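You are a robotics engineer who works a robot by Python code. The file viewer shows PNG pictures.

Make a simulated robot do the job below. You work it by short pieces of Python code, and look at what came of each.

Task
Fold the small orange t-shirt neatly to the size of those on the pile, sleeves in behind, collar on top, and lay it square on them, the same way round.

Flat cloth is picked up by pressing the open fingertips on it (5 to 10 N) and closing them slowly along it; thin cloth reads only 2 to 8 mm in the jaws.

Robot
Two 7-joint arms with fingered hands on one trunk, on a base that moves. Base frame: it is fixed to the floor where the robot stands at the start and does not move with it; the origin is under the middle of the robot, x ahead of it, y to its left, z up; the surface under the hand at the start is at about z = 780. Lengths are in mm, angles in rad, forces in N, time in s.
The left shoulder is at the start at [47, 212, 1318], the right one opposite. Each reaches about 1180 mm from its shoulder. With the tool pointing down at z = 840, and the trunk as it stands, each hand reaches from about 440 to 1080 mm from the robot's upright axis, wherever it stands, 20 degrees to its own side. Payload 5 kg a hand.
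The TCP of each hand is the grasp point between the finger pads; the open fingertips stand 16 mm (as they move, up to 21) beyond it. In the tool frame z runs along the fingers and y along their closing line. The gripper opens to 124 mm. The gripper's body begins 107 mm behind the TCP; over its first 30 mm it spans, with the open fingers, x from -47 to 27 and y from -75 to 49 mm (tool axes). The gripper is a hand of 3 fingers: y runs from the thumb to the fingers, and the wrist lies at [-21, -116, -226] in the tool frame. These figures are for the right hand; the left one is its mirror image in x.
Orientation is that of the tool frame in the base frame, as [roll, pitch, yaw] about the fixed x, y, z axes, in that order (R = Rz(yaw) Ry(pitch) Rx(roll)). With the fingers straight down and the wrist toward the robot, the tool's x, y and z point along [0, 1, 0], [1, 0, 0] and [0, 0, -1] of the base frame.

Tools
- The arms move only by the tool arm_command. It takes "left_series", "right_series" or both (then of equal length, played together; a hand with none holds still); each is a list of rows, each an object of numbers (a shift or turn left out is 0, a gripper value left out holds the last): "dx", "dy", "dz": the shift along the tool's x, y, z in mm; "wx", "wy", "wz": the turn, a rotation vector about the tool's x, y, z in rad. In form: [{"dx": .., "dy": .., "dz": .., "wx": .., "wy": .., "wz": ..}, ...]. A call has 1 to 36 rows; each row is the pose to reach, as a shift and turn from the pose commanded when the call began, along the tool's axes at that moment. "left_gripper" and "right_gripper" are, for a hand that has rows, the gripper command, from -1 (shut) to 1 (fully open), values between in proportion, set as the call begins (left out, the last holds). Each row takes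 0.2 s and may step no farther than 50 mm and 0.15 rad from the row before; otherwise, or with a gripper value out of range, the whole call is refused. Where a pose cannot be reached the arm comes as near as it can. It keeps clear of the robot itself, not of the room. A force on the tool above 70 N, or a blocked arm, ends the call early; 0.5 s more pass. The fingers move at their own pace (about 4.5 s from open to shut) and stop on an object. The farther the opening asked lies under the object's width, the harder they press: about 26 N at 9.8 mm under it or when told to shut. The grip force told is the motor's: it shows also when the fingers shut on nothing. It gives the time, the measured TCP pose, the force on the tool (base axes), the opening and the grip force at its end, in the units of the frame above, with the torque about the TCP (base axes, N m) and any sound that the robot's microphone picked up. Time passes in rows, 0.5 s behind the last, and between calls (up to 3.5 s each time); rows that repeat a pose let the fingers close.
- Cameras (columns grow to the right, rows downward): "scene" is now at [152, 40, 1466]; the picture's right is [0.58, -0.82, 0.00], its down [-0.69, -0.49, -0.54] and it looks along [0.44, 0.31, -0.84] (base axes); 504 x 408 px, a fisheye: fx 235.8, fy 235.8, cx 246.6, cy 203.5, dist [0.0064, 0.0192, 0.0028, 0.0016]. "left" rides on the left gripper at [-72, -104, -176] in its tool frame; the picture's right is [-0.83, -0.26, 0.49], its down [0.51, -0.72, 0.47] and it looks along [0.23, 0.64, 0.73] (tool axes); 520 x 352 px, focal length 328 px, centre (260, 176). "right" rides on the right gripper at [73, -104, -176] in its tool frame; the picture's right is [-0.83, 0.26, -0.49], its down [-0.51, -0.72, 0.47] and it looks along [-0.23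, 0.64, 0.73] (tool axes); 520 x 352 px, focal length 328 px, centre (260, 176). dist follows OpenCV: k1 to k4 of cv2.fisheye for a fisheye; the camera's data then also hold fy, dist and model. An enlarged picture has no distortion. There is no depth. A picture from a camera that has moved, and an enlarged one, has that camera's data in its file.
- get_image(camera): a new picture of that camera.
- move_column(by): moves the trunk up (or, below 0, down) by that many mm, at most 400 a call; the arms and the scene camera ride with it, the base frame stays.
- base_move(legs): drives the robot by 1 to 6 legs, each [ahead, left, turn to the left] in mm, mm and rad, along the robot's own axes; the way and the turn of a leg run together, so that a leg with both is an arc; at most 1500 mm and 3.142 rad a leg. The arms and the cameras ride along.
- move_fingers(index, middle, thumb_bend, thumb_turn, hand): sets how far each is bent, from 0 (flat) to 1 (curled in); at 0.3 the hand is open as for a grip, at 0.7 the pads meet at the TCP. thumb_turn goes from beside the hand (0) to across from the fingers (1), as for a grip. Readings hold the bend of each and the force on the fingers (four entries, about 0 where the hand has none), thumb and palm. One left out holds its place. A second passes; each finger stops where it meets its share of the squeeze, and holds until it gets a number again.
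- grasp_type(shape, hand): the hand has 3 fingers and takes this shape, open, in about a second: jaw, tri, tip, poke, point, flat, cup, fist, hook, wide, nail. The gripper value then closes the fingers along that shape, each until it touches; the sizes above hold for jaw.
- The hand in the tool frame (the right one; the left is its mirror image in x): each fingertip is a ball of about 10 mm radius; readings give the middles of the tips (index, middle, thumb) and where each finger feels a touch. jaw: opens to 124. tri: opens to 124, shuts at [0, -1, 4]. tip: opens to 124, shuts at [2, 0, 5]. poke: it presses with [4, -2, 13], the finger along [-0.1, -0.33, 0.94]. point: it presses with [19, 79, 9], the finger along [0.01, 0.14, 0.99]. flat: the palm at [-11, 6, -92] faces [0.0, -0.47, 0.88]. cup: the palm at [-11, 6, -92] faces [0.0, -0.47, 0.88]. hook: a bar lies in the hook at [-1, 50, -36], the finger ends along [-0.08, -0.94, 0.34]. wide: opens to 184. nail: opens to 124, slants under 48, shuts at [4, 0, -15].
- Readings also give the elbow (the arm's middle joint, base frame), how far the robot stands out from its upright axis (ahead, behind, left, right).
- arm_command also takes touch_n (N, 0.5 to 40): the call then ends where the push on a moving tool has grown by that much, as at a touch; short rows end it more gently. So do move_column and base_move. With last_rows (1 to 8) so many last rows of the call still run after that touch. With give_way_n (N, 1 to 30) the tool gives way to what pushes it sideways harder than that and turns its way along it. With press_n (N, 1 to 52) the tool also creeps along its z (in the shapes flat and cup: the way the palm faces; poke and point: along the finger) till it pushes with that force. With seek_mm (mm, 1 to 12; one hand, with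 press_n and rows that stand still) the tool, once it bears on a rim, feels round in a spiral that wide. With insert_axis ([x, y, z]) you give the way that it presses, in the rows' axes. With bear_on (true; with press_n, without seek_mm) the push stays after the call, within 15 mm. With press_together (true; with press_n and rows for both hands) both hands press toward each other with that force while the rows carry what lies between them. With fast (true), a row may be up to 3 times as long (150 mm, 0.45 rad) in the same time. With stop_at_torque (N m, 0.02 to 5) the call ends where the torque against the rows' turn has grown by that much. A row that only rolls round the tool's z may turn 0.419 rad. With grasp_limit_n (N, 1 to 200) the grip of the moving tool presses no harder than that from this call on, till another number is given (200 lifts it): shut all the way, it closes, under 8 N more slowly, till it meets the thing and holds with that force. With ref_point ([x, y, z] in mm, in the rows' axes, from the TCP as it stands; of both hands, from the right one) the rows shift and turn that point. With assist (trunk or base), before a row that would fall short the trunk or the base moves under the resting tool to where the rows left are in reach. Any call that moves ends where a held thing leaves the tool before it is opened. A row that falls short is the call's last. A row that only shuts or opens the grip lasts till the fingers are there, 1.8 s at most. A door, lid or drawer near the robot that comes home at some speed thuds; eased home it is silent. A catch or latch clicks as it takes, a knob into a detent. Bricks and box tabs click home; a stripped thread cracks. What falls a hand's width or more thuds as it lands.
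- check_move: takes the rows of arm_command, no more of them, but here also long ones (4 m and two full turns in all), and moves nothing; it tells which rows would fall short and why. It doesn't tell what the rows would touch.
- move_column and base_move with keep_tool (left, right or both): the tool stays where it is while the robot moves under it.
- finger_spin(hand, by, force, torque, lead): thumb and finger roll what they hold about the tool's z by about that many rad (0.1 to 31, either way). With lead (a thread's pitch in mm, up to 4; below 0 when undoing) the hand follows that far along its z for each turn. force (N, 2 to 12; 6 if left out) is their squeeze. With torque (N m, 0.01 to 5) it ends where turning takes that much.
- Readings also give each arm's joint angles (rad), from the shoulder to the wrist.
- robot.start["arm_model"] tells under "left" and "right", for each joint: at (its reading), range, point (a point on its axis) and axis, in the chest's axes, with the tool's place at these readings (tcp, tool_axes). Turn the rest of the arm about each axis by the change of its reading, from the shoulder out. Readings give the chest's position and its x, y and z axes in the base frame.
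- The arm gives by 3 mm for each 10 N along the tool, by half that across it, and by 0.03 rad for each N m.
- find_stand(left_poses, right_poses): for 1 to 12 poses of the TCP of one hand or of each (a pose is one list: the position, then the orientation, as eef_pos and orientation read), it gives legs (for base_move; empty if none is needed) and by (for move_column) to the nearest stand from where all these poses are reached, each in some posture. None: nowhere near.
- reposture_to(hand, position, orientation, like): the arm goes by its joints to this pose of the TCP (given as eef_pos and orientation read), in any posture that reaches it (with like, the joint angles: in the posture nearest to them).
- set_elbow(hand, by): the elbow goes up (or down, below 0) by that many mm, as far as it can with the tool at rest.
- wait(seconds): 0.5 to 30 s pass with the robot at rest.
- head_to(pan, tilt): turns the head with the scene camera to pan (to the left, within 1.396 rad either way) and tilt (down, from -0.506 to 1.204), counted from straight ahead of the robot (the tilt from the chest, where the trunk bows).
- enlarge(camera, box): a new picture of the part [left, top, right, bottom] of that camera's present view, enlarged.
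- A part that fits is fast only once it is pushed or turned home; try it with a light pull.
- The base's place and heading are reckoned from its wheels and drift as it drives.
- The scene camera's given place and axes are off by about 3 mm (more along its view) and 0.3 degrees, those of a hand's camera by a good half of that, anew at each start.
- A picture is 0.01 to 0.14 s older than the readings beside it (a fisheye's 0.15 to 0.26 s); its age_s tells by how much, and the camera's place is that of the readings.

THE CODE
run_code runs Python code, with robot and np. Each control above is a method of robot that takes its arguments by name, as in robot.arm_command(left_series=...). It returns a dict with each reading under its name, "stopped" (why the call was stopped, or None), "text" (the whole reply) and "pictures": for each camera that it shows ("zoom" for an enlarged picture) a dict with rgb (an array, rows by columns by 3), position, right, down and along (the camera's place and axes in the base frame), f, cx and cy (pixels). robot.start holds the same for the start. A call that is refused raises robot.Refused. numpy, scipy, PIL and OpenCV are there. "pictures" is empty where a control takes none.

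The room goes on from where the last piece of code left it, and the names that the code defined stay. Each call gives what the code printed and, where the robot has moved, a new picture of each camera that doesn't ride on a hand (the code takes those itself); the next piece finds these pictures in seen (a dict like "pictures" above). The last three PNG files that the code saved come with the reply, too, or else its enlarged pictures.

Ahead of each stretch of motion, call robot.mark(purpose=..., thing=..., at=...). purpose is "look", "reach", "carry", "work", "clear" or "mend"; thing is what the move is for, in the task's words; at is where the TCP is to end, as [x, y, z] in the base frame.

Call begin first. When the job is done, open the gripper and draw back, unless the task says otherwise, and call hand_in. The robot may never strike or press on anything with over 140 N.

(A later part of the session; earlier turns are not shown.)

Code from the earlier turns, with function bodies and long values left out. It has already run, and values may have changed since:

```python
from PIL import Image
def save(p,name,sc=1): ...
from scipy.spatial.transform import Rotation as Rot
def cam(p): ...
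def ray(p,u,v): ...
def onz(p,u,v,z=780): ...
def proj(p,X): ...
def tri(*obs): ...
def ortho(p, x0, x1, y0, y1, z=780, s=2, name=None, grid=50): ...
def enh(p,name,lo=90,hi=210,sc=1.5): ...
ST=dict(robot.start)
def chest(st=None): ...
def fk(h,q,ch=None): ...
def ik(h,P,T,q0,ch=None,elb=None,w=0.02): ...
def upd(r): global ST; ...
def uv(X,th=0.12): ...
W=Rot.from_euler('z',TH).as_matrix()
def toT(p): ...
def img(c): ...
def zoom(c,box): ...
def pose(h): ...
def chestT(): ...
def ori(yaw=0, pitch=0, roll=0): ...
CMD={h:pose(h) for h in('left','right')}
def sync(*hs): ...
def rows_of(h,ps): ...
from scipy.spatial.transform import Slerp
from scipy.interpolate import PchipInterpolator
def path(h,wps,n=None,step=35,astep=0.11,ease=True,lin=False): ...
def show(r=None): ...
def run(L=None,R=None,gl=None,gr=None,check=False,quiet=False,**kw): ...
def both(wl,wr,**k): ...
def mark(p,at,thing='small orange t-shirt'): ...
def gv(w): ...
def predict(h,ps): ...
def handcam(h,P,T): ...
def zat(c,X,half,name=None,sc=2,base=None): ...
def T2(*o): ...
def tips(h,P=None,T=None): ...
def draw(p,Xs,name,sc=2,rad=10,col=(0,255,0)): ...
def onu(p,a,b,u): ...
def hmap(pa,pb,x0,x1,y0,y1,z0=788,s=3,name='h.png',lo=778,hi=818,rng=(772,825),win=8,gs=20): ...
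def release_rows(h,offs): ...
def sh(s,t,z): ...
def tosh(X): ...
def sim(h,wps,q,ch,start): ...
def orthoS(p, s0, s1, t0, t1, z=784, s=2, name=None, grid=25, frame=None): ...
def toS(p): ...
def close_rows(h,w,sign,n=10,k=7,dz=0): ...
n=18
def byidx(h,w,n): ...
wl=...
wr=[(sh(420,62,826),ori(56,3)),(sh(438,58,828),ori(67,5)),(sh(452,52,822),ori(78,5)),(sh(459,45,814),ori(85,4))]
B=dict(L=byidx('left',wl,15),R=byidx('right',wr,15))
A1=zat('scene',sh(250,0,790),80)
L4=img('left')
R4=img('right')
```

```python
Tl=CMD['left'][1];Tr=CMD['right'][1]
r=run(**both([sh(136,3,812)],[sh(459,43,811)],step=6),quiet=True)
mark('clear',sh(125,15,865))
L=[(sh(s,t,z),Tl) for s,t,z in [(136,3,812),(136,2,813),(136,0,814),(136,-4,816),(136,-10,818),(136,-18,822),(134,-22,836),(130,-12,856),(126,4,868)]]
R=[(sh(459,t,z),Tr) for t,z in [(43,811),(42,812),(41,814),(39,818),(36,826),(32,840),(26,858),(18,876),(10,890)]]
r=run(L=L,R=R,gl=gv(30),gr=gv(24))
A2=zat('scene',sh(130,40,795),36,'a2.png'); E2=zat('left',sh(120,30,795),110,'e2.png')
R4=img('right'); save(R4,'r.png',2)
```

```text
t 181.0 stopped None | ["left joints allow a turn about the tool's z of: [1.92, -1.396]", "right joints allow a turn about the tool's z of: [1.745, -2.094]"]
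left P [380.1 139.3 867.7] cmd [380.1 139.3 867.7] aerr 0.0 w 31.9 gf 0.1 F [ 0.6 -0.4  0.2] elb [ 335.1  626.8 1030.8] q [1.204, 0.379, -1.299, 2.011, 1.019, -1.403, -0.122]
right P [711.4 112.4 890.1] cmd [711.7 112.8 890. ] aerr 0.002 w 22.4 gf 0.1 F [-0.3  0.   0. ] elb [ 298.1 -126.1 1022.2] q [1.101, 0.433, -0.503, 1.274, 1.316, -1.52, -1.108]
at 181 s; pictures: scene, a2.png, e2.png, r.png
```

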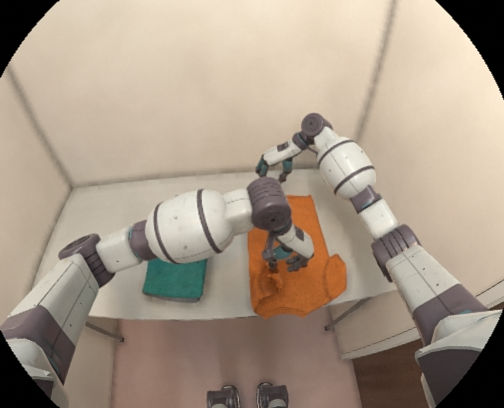

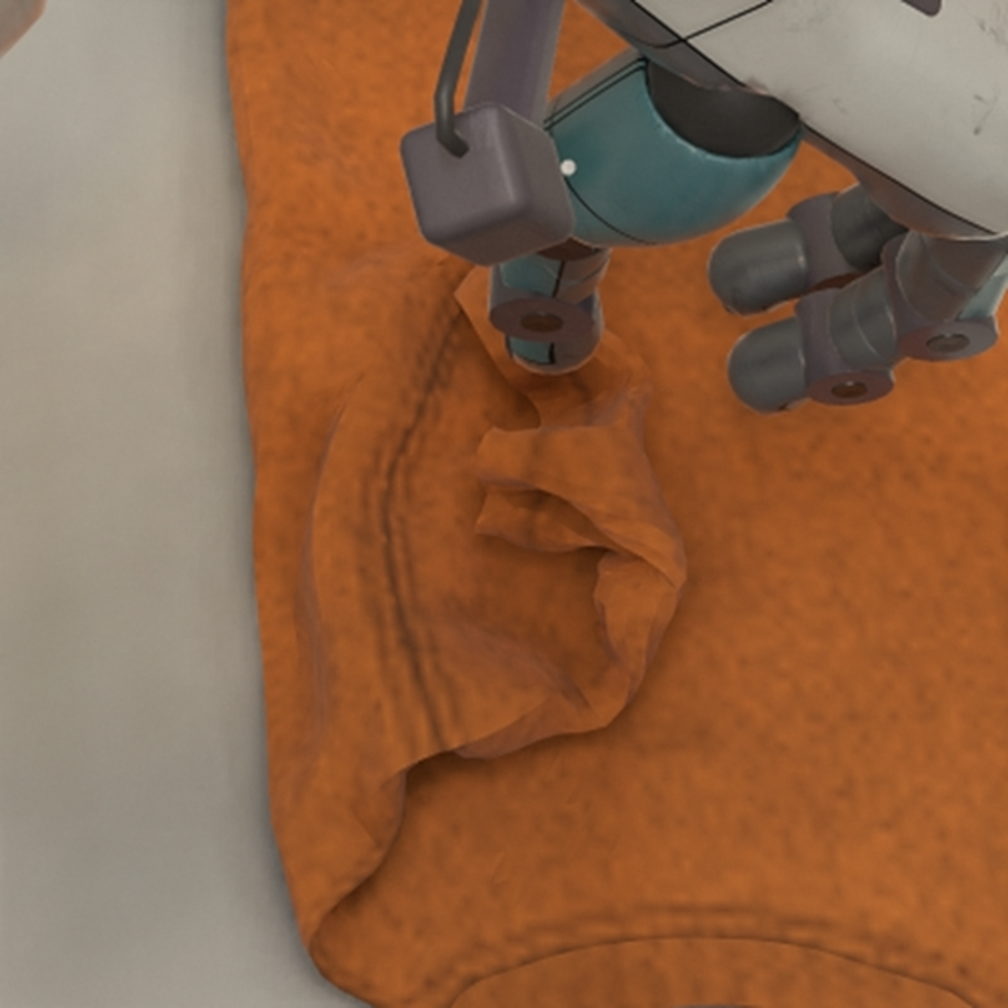

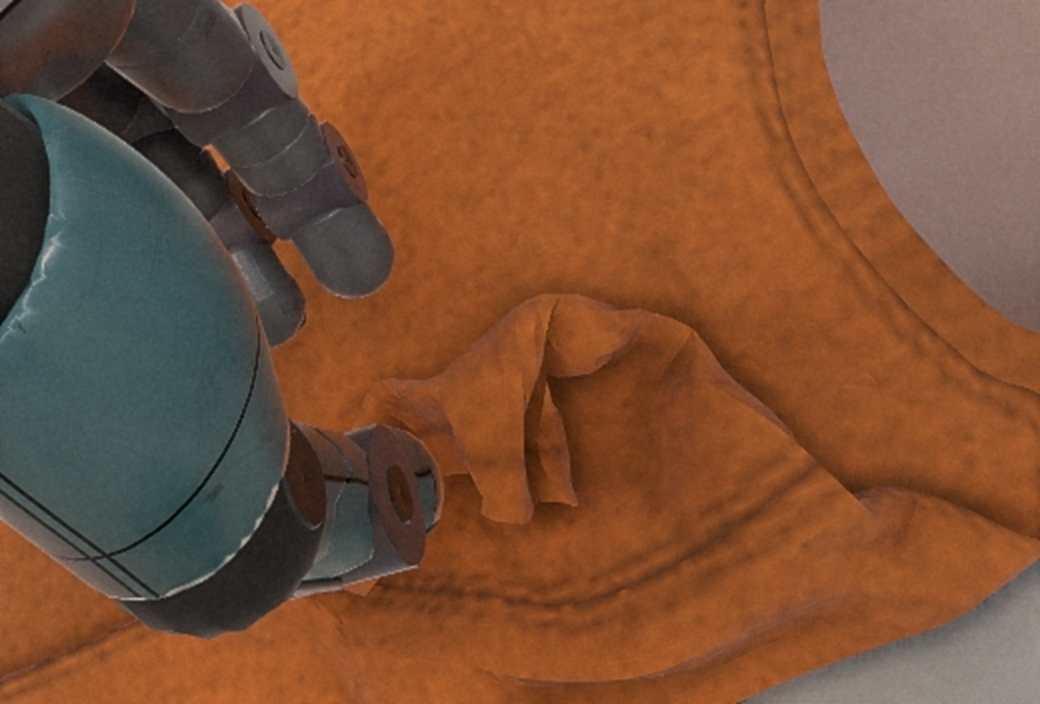

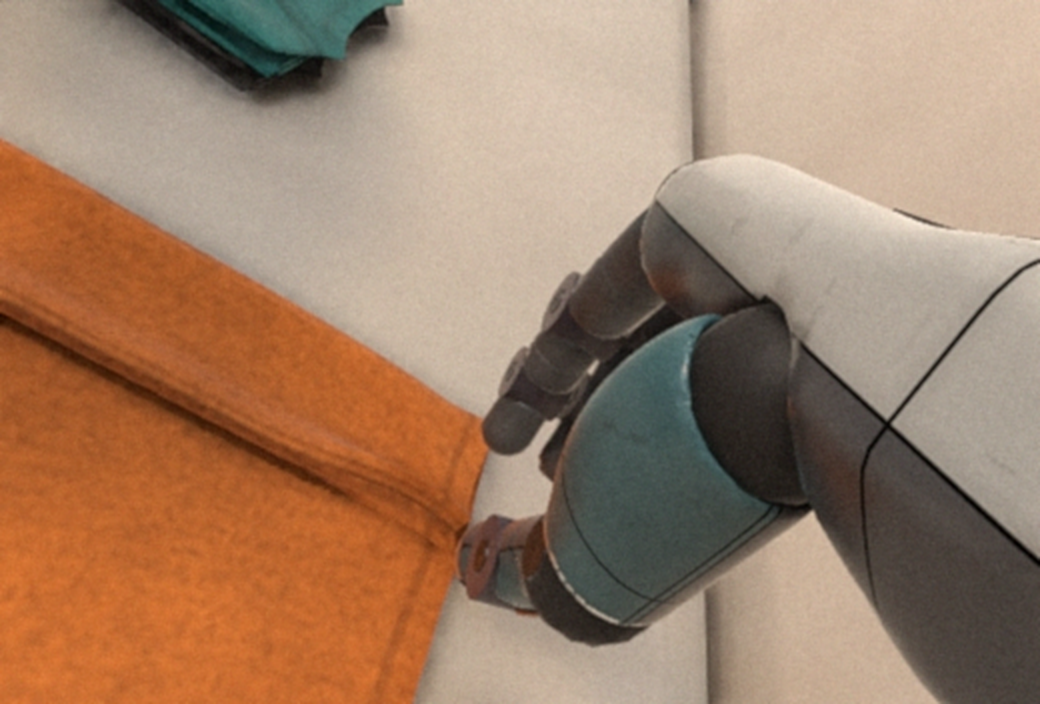

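```python
H=hmap(toS(E2),toS(A2),20,200,-40,110,z0=795,s=4,name='h1.png',gs=15,lo=770,hi=820,rng=(766,825),win=6)
```

```text
(np.float32(0.47464103), np.float64(1.0)) disp/mm 0.18
at 181 s; pictures: h1.png
```

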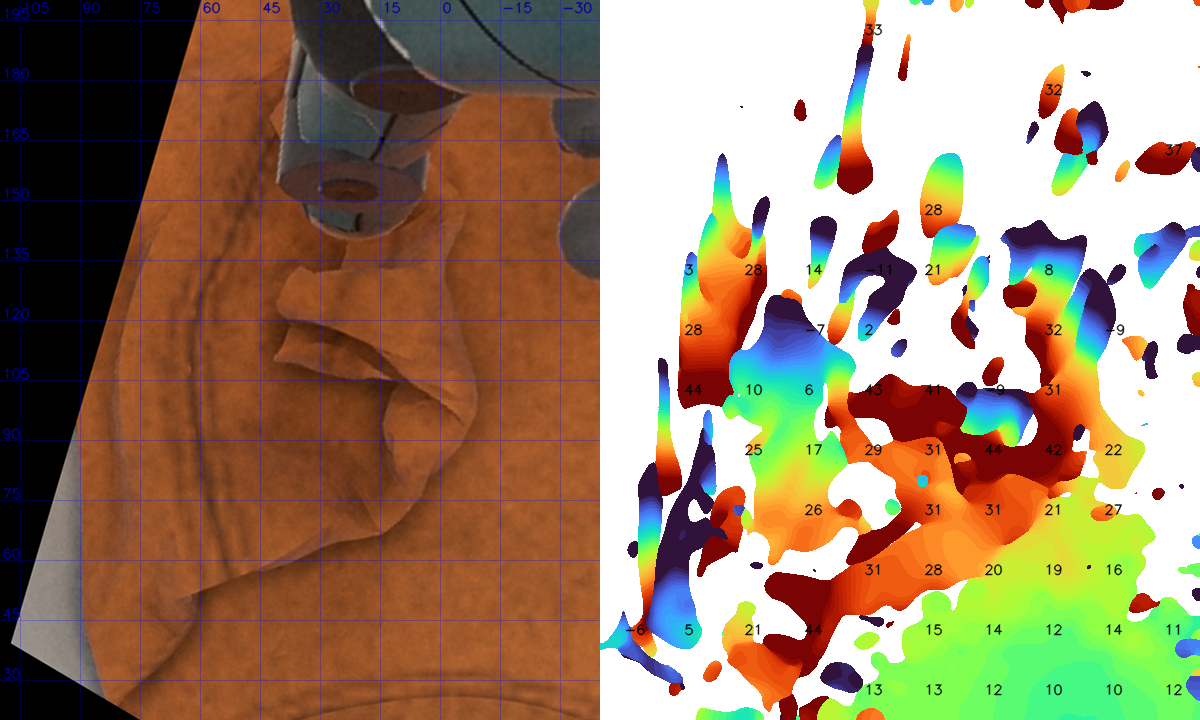

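```python
OL=ori(-95,10)
mark('work',sh(120,-70,812))
L=path('left',[(sh(121,10,850),ori(-94,4)),(sh(120,11,830),OL),(sh(120,11,810.5),OL)],n=9)
r=run(L=L,gl=gv(70),quiet=True)
print([tosh(x) for x in tips('left')])
L=path('left',[sh(120,-20,810),sh(119,-62,811),sh(119,-74,822),sh(120,-70,865)],step=11)
r=run(L=L)
A2=zat('scene',sh(130,30,795),36,'a2.png'); E2=zat('left',sh(120,0,795),130,'e2.png')
```

```text
[array([112. , -33.8, 812.3]), array([135.9, -33.4, 813.3]), array([119.8,  54.5, 799.3])]
t 186.4 stopped None | ["left joints allow a turn about the tool's z of: [3.316, -2.443]"]
left P [367.   64.2 865.3] cmd [366.7  65.  865. ] aerr 0.003 w 67.0 gf 0.1 F [ 0.2 -0.   0.1] elb [287.6 633.6 983. ] q [1.049, 0.391, -1.213, 1.986, 1.082, -1.037, -0.333]
right P [711.5 112.4 889.7] cmd [711.7 112.8 890. ] aerr 0.002 w 22.4 gf 0.1 F [-0.2  0.1  0.2] elb [ 298.1 -126.1 1022.2] q [1.101, 0.433, -0.504, 1.274, 1.316, -1.52, -1.108]
at 186 s; pictures: scene, a2.png, e2.png
```

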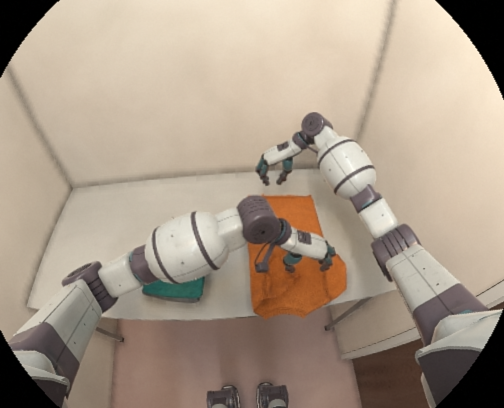

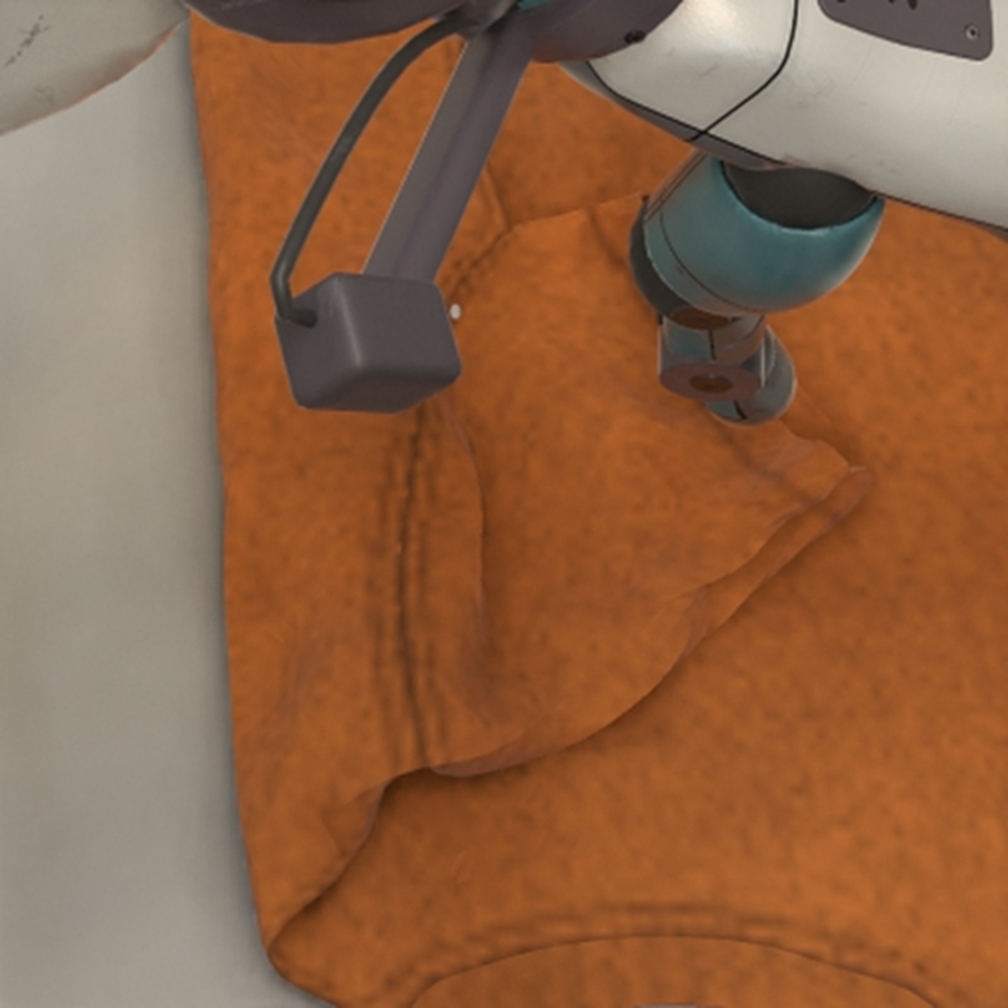

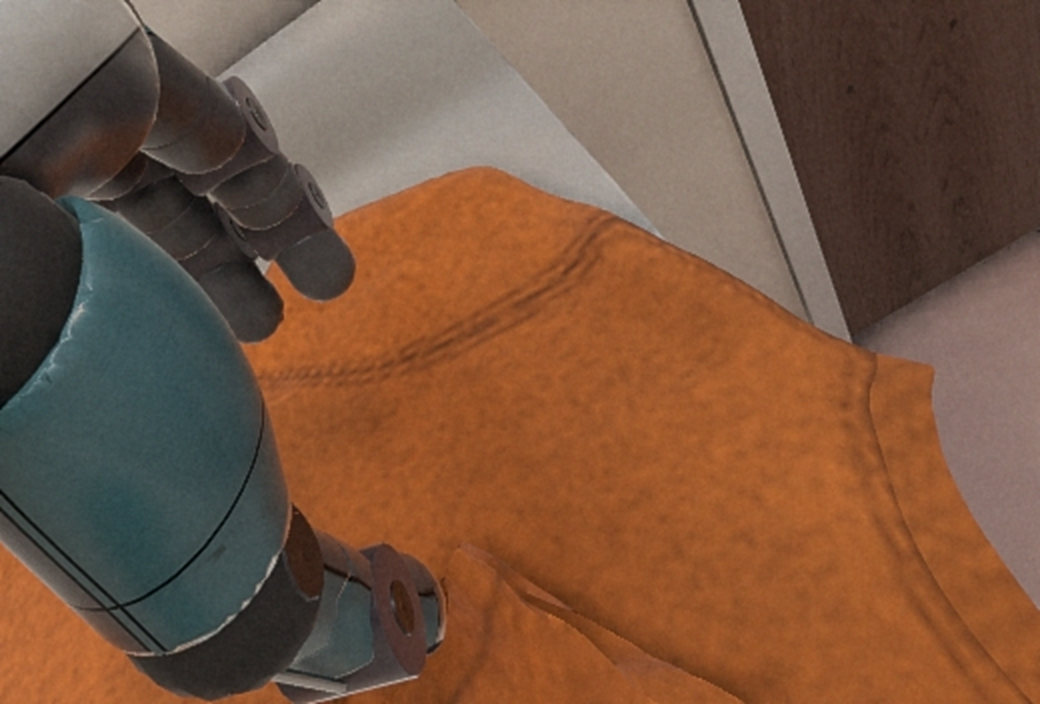

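```python
ch=chestT(); print(ch[0])
qr=np.array(ST['right_joint angles']); ql=np.array(ST['left_joint angles'])
tgt=[(sh(300,-120,900),ori(78)),(sh(108,-195,860),ori(72)),(sh(108,-195,800),ori(72)),(sh(108,-100,880),ori(80,10)),(sh(108,-5,812),ori(88,15)),(sh(130,70,812),ori(88,-10))]
print('as is'); sim('right',tgt,qr,ch,CMD['right'])
for e in ([250,0,900],[200,100,880]):
    q=qr.copy()
    for _ in range(6): q,er,a,pts=ik('right',*CMD['right'],q,ch,elb=np.array(e,float))
    print('start elbow',pts[3],np.round(q,2).tolist()); sim('right',tgt,q,ch,CMD['right'])
print('direct')
for e in ([-100,-100,850],[-50,0,850]):
    q=np.array([0,0.4,0.2,2.15,1.1,-1.4,-0.9])
    for _ in range(6): q,er,a,pts=ik('right',sh(108,-195,860),ori(72),q,ch,elb=np.array(e,float))
    print(np.round(q,2).tolist(),er,pts[3],pts[5])
```

```text
[ -45.1  275.4 1323.9]
as is
right [541.  -2. 900.] [0.73, 0.76, -0.31, 1.81, 1.39, -1.51, -0.89] 0.0 0.0 elb [ 136. -259. 1003.] wr [ 538. -119. 1126.]
right [343. -58. 860.] [0.02, 0.93, 0.12, 2.19, 1.43, -1.3, -0.88] 0.0 0.0 elb [ -87. -323. 1039.] wr [ 328. -175. 1086.]
right [343. -58. 800.] [0.01, 0.88, 0.05, 2.11, 1.37, -1.24, -0.96] 0.0 0.0 elb [ -96. -306. 1019.] wr [ 328. -175. 1026.]
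right [352.  36. 880.] [0.16, 0.84, -0.02, 2.21, 1.5, -1.31, -0.93] 0.0 0.0 elb [ -52. -293.  997.] wr [ 346. -118. 1082.]
right [361. 131. 812.] [0.28, 0.68, -0.25, 2.09, 1.43, -1.3, -1.07] 0.0 0.0 elb [ -19. -231.  939.] wr [ 376.  -40. 1000.]
right [390. 203. 812.] [0.58, 0.52, -0.59, 2.12, 0.93, -1.6, -0.67] 0.0 0.0 elb [ 102. -159.  913.] wr [ 409.  128. 1054.]
start elbow [299.1   2.9 972.7] [1.02, 0.12, -0.01, 1.27, 0.84, -1.83, -1.27]
right [541.  -2. 900.] [0.69, 0.25, 0.16, 1.81, 0.95, -2.01, -1.1] 0.0 0.0 elb [162. -65. 897.] wr [ 538. -119. 1126.]
right [343. -58. 860.] [0.24, 0.27, 0.43, 2.19, 1.07, -2.0, -1.11] 0.0 0.0 elb [-40. -77. 859.] wr [ 328. -175. 1086.]
right [343. -58. 800.] [0.18, 0.24, 0.4, 2.11, 1.0, -1.9, -1.22] 0.0 0.0 elb [-67. -65. 857.] wr [ 328. -175. 1026.]
right [352.  36. 880.] [0.28, 0.18, 0.33, 2.21, 1.17, -2.01, -1.09] 0.0 0.0 elb [-20. -34. 848.] wr [ 346. -118. 1082.]
right [361. 131. 812.] [0.25, 0.09, 0.16, 2.09, 1.1, -1.9, -1.25] 0.0 0.0 elb [-34.  13. 840.] wr [ 376.  -40. 1000.]
right [390. 203. 812.] [0.39, 0.09, -0.22, 2.12, 0.6, -1.95, -1.04] 0.0 0.0 elb [ 32.  29. 843.] wr [ 409.  128. 1054.]
start elbow [306.8  67.6 974.8] [1.03, -0.03, 0.21, 1.27, 0.59, -1.94, -1.4]
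right [541.  -2. 900.] [0.69, 0.25, 0.16, 1.81, 0.95, -2.01, -1.1] 0.0 0.0 elb [162. -65. 897.] wr [ 538. -119. 1126.]
right [343. -58. 860.] [0.24, 0.27, 0.43, 2.19, 1.07, -2.0, -1.11] 0.0 0.0 elb [-40. -77. 859.] wr [ 328. -175. 1086.]
right [343. -58. 800.] [0.18, 0.24, 0.4, 2.11, 1.0, -1.9, -1.22] 0.0 0.0 elb [-67. -65. 857.] wr [ 328. -175. 1026.]
right [352.  36. 880.] [0.28, 0.18, 0.33, 2.21, 1.17, -2.01, -1.09] 0.0 0.0 elb [-20. -34. 848.] wr [ 346. -118. 1082.]
right [361. 131. 812.] [0.25, 0.09, 0.16, 2.09, 1.1, -1.9, -1.25] 0.0 0.0 elb [-34.  13. 840.] wr [ 376.  -40. 1000.]
right [390. 203. 812.] [0.39, 0.09, -0.22, 2.12, 0.6, -1.95, -1.04] 0.0 0.0 elb [ 32.  29. 843.] wr [ 409.  128. 1054.]
direct
[0.21, 0.34, 0.39, 2.19, 1.12, -1.92, -1.07] 0.0005908227996605926 [ -54.4 -109.8  870.7] [ 327.6 -175.  1085.5]
[0.24, 0.26, 0.43, 2.19, 1.06, -2.01, -1.11] 0.0010120290962312946 [-39.3 -74.8 858.1] [ 327.6 -175.  1085.5]
at 186 s; pictures: none, as the robot has not moved
```

```python
PR=sh(108,-195,855); OR=ori(62)
q=np.array([0,0.4,0.2,2.15,1.1,-1.4,-0.9])
for _ in range(8): q,er,a,pts=ik('right',PR,OR,q,ch,elb=np.array([-100,-120,850.]))
QR=q; print(np.round(q,2).tolist(),pts[3],pts[5])
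for f in np.linspace(0,1,7):
    P,T,pts=fk('right',qr+(QR-qr)*f,ch); print(round(f,2),P.round(),'elb',pts[3].round(),'wr',pts[5].round())
L=path('left',[([385,130,890],ori(-85,5)),([450,290,900],ori(-65))],step=35)
run(L=L,check=True); predict('left',L)
```

```text
[0.14, 0.36, 0.39, 2.22, 1.08, -1.8, -0.94] [ -81.4 -115.6  875.4] [ 307.5 -170.6 1080.5]
0.0 [711. 112. 889.] elb [ 298. -126. 1022.] wr [ 720.  -20. 1107.]
0.17 [660. 111. 875.] elb [ 249. -124.  975.] wr [ 669.  -32. 1084.]
0.33 [607.  95. 864.] elb [ 193. -123.  935.] wr [ 610.  -56. 1069.]
0.5 [550.  65. 855.] elb [ 130. -121.  904.] wr [ 544.  -87. 1059.]
0.67 [488.  27. 850.] elb [  62. -119.  883.] wr [ 470. -120. 1057.]
0.83 [418. -16. 849.] elb [  -9. -118.  874.] wr [ 390. -150. 1063.]
1.0 [343. -58. 855.] elb [ -81. -116.  875.] wr [ 308. -171. 1081.]
every row is in reach
left fingertips at the last pose, as now bent (base frame): [[429.0, 298.0, 896.0], [450.0, 311.0, 896.0], [389.0, 378.0, 898.0]]
left 0 [372.3  87.1 875.8] [1.05, 0.43, -1.19, 2.04, 1.04, -1.07, -0.25] 0.0 elb [284.5 651.4 988.2]
left 4 [413.5 208.4 897.3] [1.03, 0.64, -1.08, 2.17, 0.97, -1.15, -0.02] 0.0 elb [ 254.2  741.5 1020.1]
left 7 [450. 290. 900.] [1.02, 0.77, -1.01, 2.18, 0.97, -1.15, 0.05] 0.0 elb [ 226.6  794.7 1047.2]
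at 186 s; pictures: scene
```

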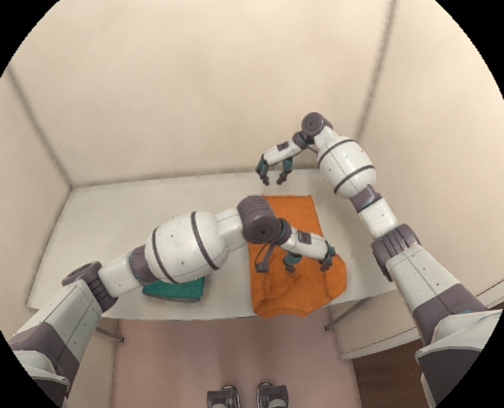

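```python
mark('clear',[480,320,900])
r=run(L=path('left',[([385,130,890],ori(-85,5)),([480,320,900],ori(-65))],step=38),gl=gv(40),quiet=True)
mark('reach',PR)
def repost(h,P,T,q):
    r=upd(robot.reposture_to(hand=h,position=[float(x) for x in W@P],orientation=[float(x) for x in Rot.from_matrix(W@T).as_euler('xyz')],like=[float(x) for x in q]))
    sync(h); show(r); return r
r=repost('right',PR,OR,QR)
A1=zat('scene',sh(250,0,790),80,'a1.png')
orthoS(A1,-20,540,-270,200,z=786,name='o1.png',s=2,grid=50)
E1=zat('right',sh(120,-180,790),120,'e1.png')
```

```text
t 192.6 stopped None | []
left P [480.4 319.  900.6] cmd [480. 320. 900.] aerr 0.006 w 38.2 gf 0.0 F [ 0.2 -0.1 -0.3] elb [ 225.6  808.  1064.1] q [1.044, 0.808, -0.997, 2.119, 1.056, -1.115, -0.035]
right P [342.6 -58.5 855.2] cmd [342.6 -58.5 855.2] aerr 0.0 w 22.4 gf 0.1 F [0.1 0.3 0. ] elb [ -88.5 -134.5  884.2] q [0.126, 0.401, 0.372, 2.222, 1.11, -1.754, -0.915]
at 193 s; pictures: scene, a1.png, o1.png, e1.png
```

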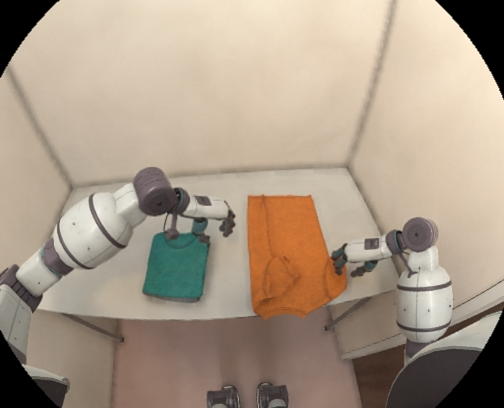

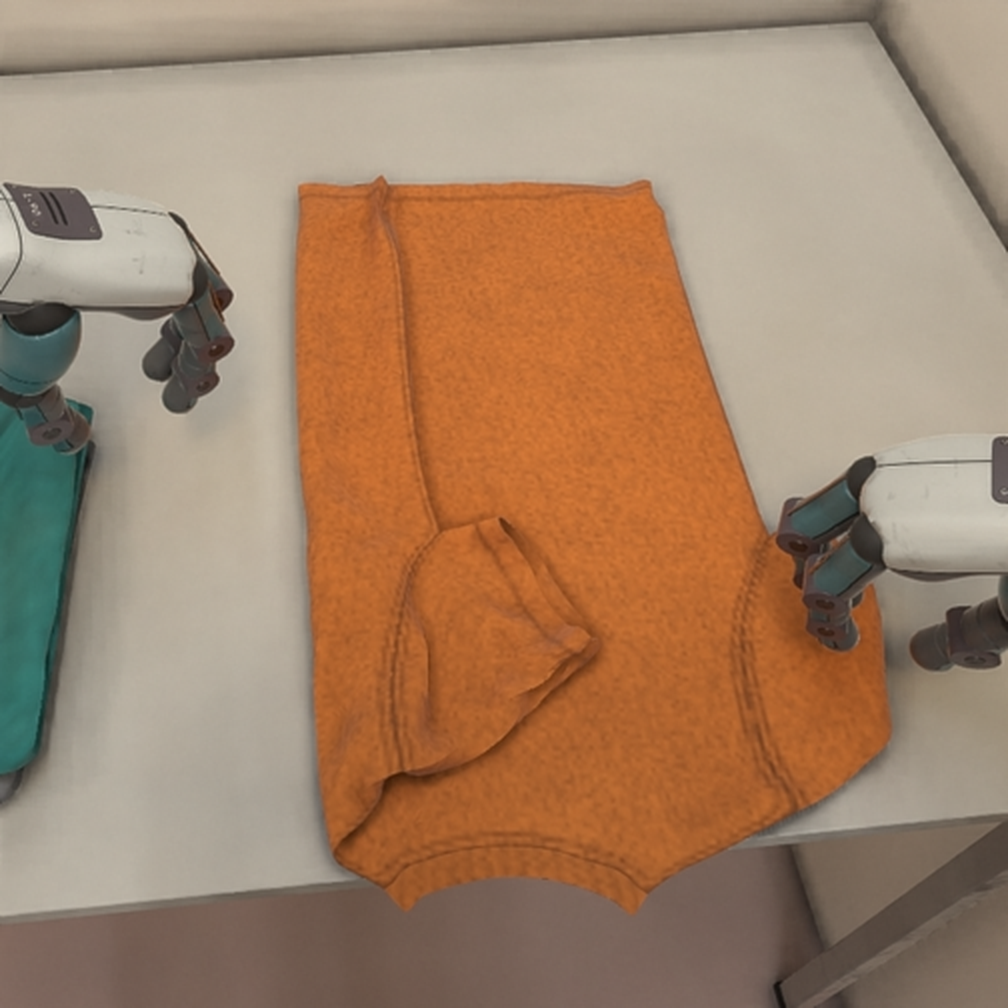

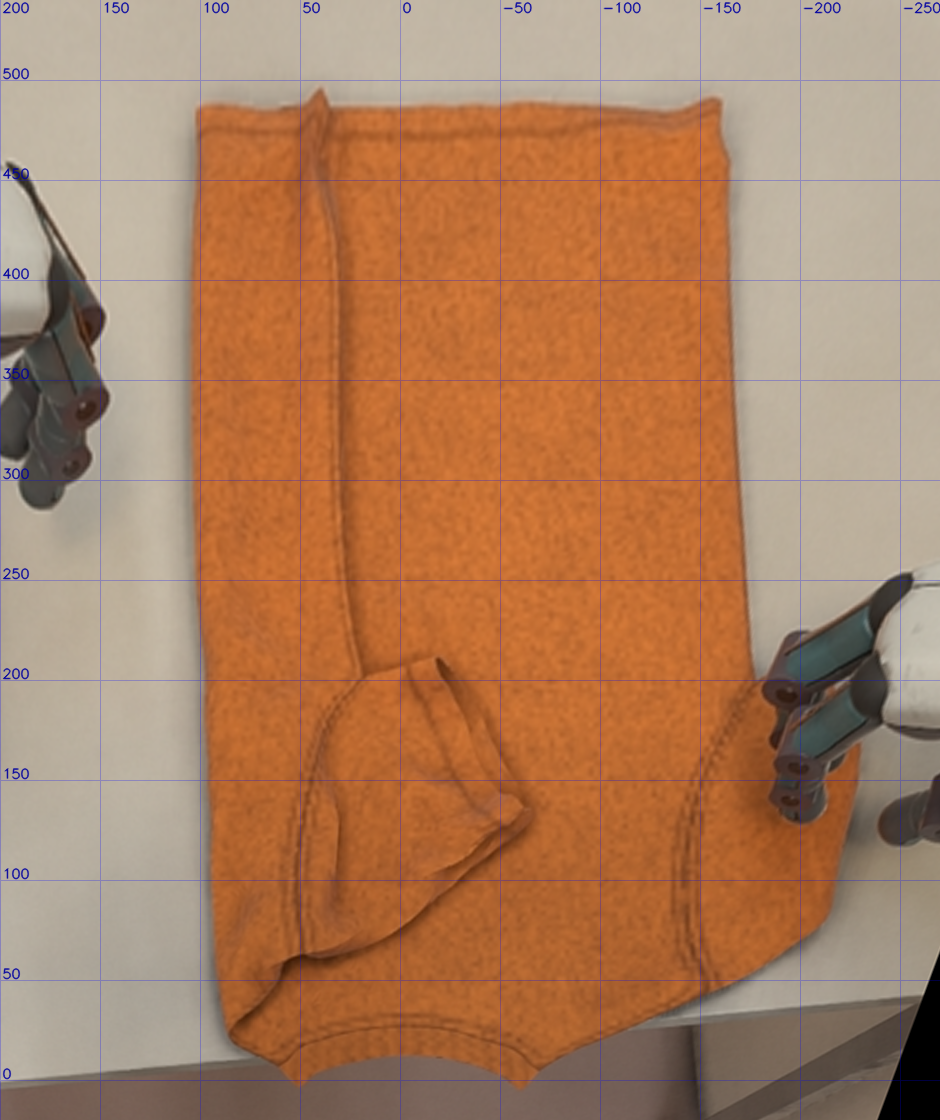

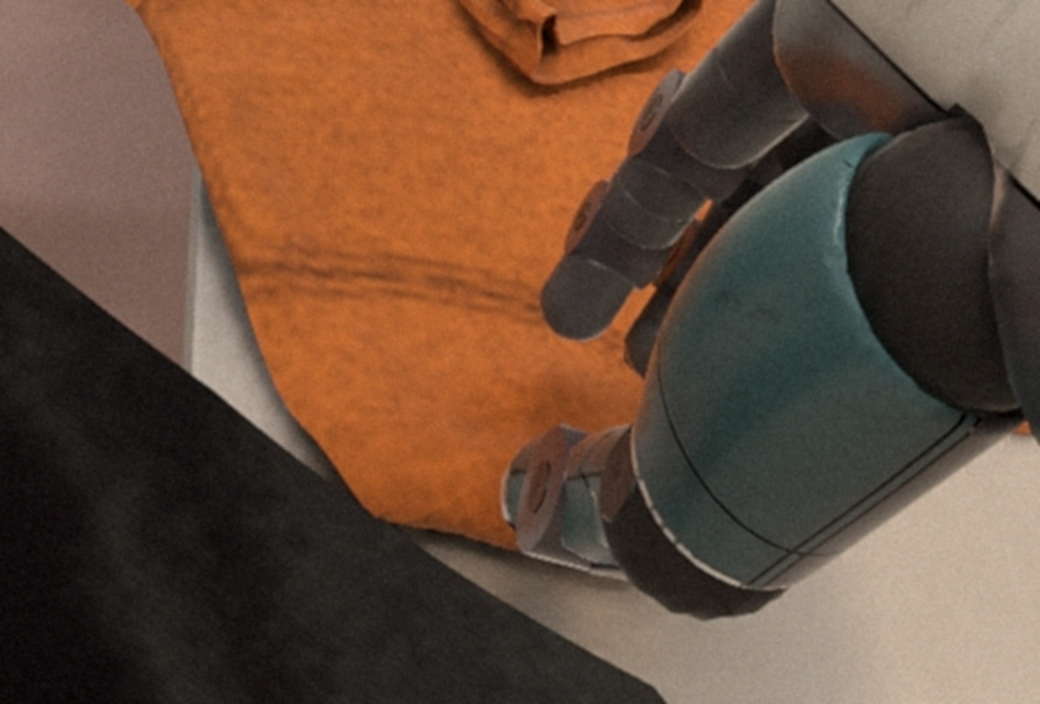

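```python
OL=ori(-70); OR=ori(66)
B=both([([600,200,900],ori(-66)),(sh(466,-125,865),OL),(sh(467,-142,830),OL)],[(sh(107,-193,835),OR),(sh(106,-192,815),OR)],step=34)
run(**B,check=True); predict('left',B['L']); predict('right',B['R'])
```

```text
every row is in reach
left fingertips at the last pose, as now bent (base frame): [[710.0, 13.0, 824.0], [733.0, 25.0, 824.0], [691.0, 71.0, 825.0]]
right fingertips at the last pose, as now bent (base frame): [[344.0, 8.0, 810.0], [368.0, 2.0, 811.0], [339.0, -36.0, 811.0]]
left 0 [498.7 305.2 900. ] [1.07, 0.77, -1.0, 2.07, 1.06, -1.12, -0.05] 0.0 elb [ 240.6  792.8 1059. ]
left 4 [584.3 221.1 900. ] [1.18, 0.53, -1.04, 1.8, 1.06, -1.15, -0.11] 0.0 elb [ 313.5  698.2 1049.2]
left 8 [663.   94.6 893.4] [1.3, 0.23, -1.09, 1.42, 1.06, -1.11, -0.21] 0.0 elb [ 375.7  561.6 1061.9]
left 12 [705.7 -16.3 868. ] [1.36, -0.03, -1.11, 1.02, 1.08, -1.03, -0.36] 0.0 elb [ 393.6  432.7 1086.3]
left 14 [705.4 -39.3 830. ] [1.34, -0.1, -1.12, 0.9, 1.08, -0.96, -0.42] 0.0 elb [ 385.   401.1 1080.7]
right 0 [342.6 -58.3 853.3] [0.12, 0.4, 0.37, 2.22, 1.11, -1.75, -0.92] 0.0 elb [ -88.3 -134.8  884.8]
right 4 [342.4 -57.  843.1] [0.12, 0.4, 0.35, 2.2, 1.11, -1.75, -0.96] 0.0 elb [ -89.9 -135.5  885.3]
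right 8 [342.  -55.9 831. ] [0.11, 0.4, 0.34, 2.18, 1.11, -1.73, -1.0] 0.0 elb [ -92.7 -135.   885.4]
right 12 [341.5 -55.3 819.5] [0.1, 0.4, 0.33, 2.16, 1.1, -1.72, -1.02] 0.0 elb [ -97.3 -131.6  884.6]
right 14 [341.3 -55.1 815. ] [0.1, 0.39, 0.33, 2.16, 1.09, -1.71, -1.03] 0.0 elb [ -99.  -130.3  884.3]
at 193 s; pictures: scene
```

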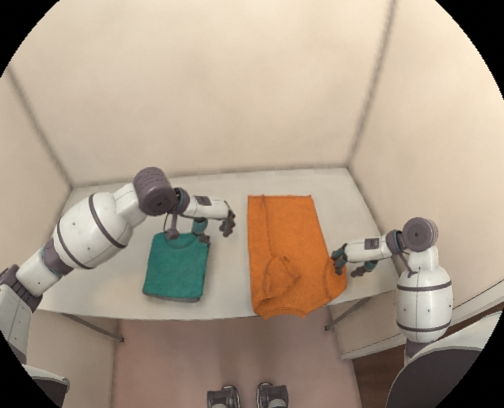

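```python
mark('reach',sh(467,-142,795))
r=run(**B,gl=gv(40),gr=gv(37))
print([tosh(x) for x in tips('right')],[tosh(x) for x in tips('left')])
E2=zat('left',sh(467,-142,790),85); E1=zat('right',sh(106,-192,795),80)
draw(E2,tips('left')-[0,0,36],'e2.png'); draw(E1,tips('right')-[0,0,15],'e1.png')
a=orthoS(E2,400,520,-200,-80,z=783,s=5,grid=20); b=orthoS(E1,40,160,-250,-130,z=790,s=5,grid=20)
Image.fromarray(np.concatenate([a,b],1)).save('o2.png')
```

```text
t 196.1 stopped None | ["left joints allow a turn about the tool's z of: [0.524, -1.92]", "right joints allow a turn about the tool's z of: [1.047, -3.142]"]
left P [705.1 -40.7 829.4] cmd [705.1 -40.7 829.4] aerr 0.0 w 38.4 gf 0.0 F [0.4 0.4 0. ] elb [ 404.2  411.4 1112.1] q [1.436, -0.073, -1.325, 0.89, 1.255, -0.874, -0.361]
right P [342.2 -55.  815. ] cmd [341.3 -55.1 815. ] aerr 0.002 w 35.2 gf 0.1 F [-0.2 -0.1  0.1] elb [-104.1 -155.9  897.1] q [0.08, 0.456, 0.298, 2.159, 1.127, -1.651, -0.995]
[array([ 108.3, -161.8,  809.8]), array([ 131.5, -170.1,  810. ]), array([  97.8, -218.7,  811.1])] [array([ 471.8, -173.8,  824.4]), array([ 492.9, -162.9,  823.8]), array([ 454.8, -115.8,  825. ])]
at 196 s; pictures: scene, e2.png, e1.png, o2.png
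```

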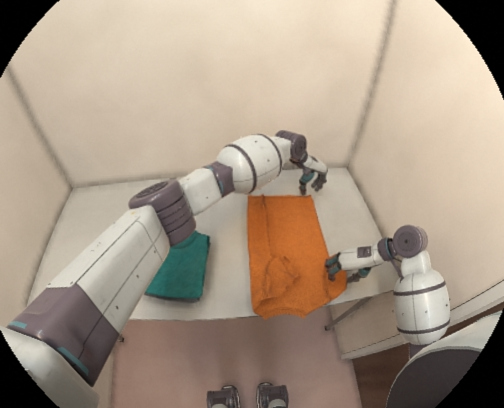

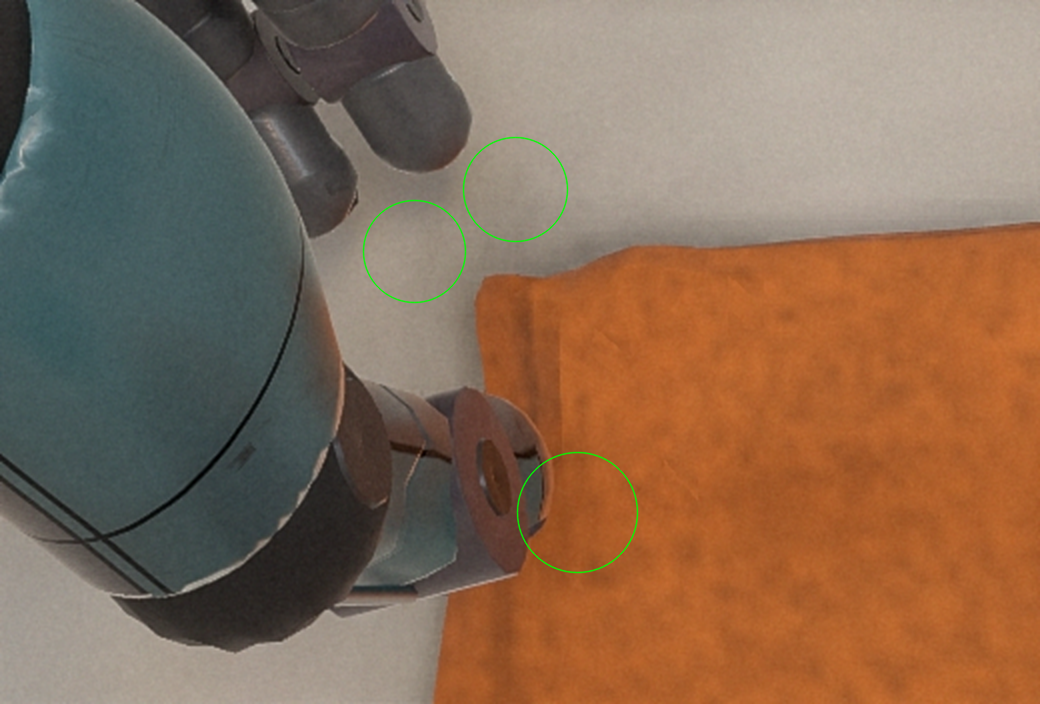

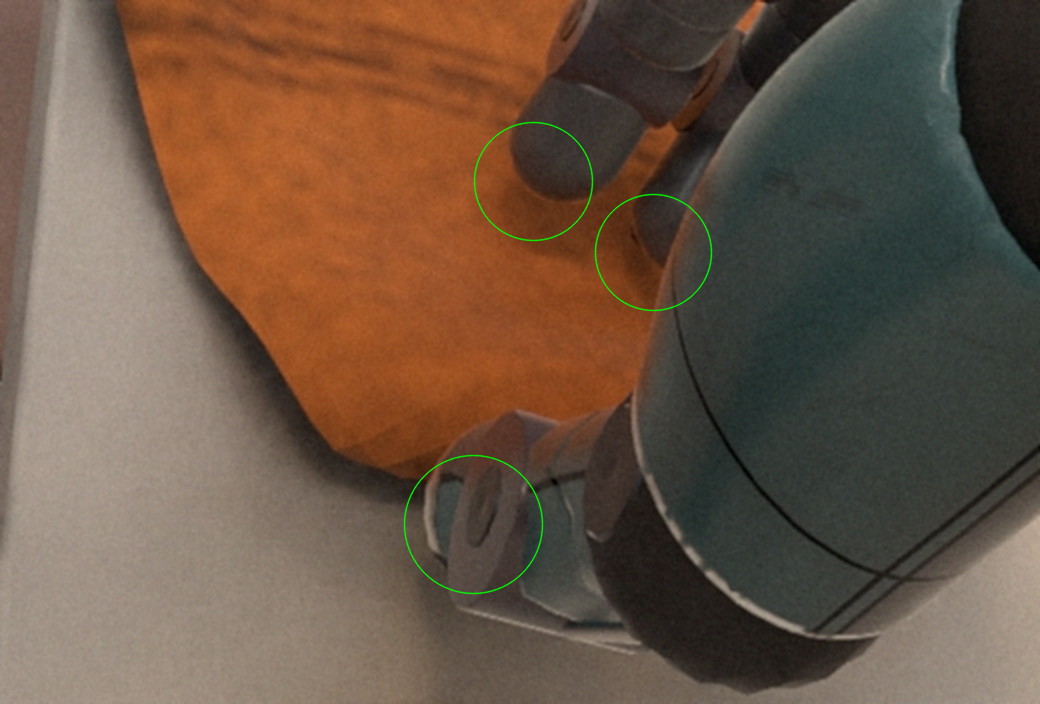

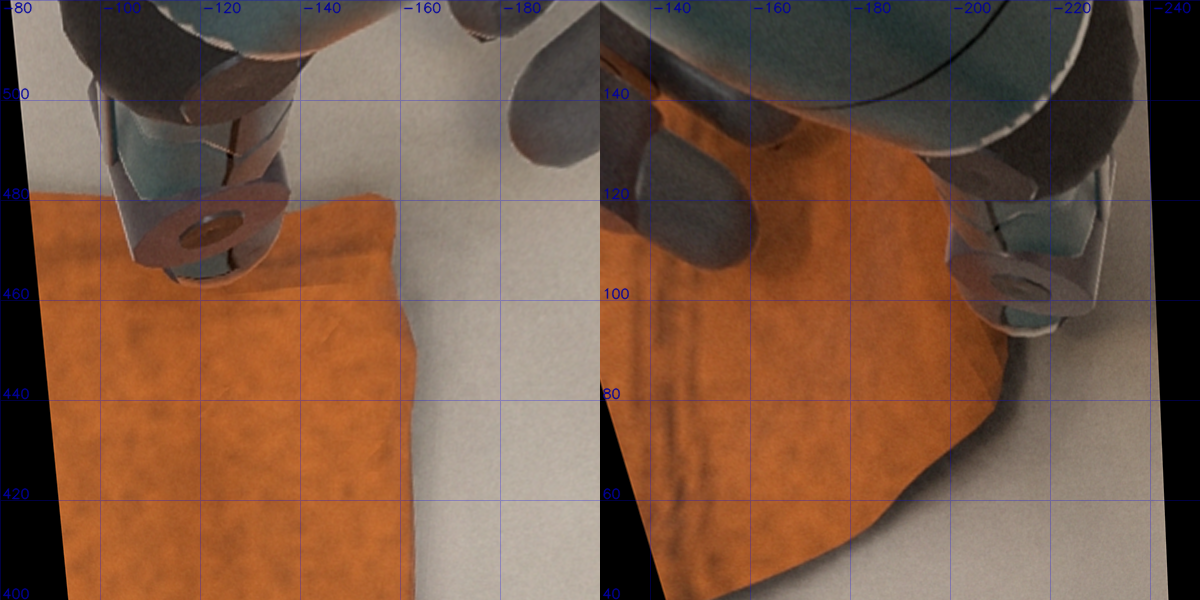

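```python
import inspect
print(pose('left'), pose('right'))
```

```text
(array([705.1, -40.7, 829.4]), array([[ 0.9,  0.3, -0. ],
       [ 0.3, -0.9,  0. ],
       [-0. , -0. , -1. ]])) (array([342.2, -55. , 815. ]), array([[-0.9,  0.4, -0. ],
       [ 0.4,  0.9, -0. ],
       [ 0. , -0. , -1. ]]))
at 196 s; pictures: none, as the robot has not moved
```

```python
p=img('scene'); save(p,'scene.png',2)
z=zat('scene',sh(250,-40,784),110)
orthoS(z,-60,540,-300,200,z=784,s=2,name='o.png',grid=50)
a=img('left'); b=img('right')
Image.fromarray(np.concatenate([a['rgb'],b['rgb']],1).astype(np.uint8)).resize((2080//4*3,704//4*3)).save('hands.png')
print(tosh(pose('left')[0]),tosh(pose('right')[0]))
print([tosh(x) for x in tips('left')],[tosh(x) for x in tips('right')])
```

```text
[ 466.9 -143.4  829.4] [ 106.9 -191.8  815. ]
[array([ 471.8, -173.8,  824.4]), array([ 492.9, -162.9,  823.8]), array([ 454.8, -115.8,  825. ])] [array([ 108.3, -161.8,  809.8]), array([ 131.5, -170.1,  810. ]), array([  97.8, -218.7,  811.1])]
at 196 s; pictures: scene.png, o.png, hands.png
```

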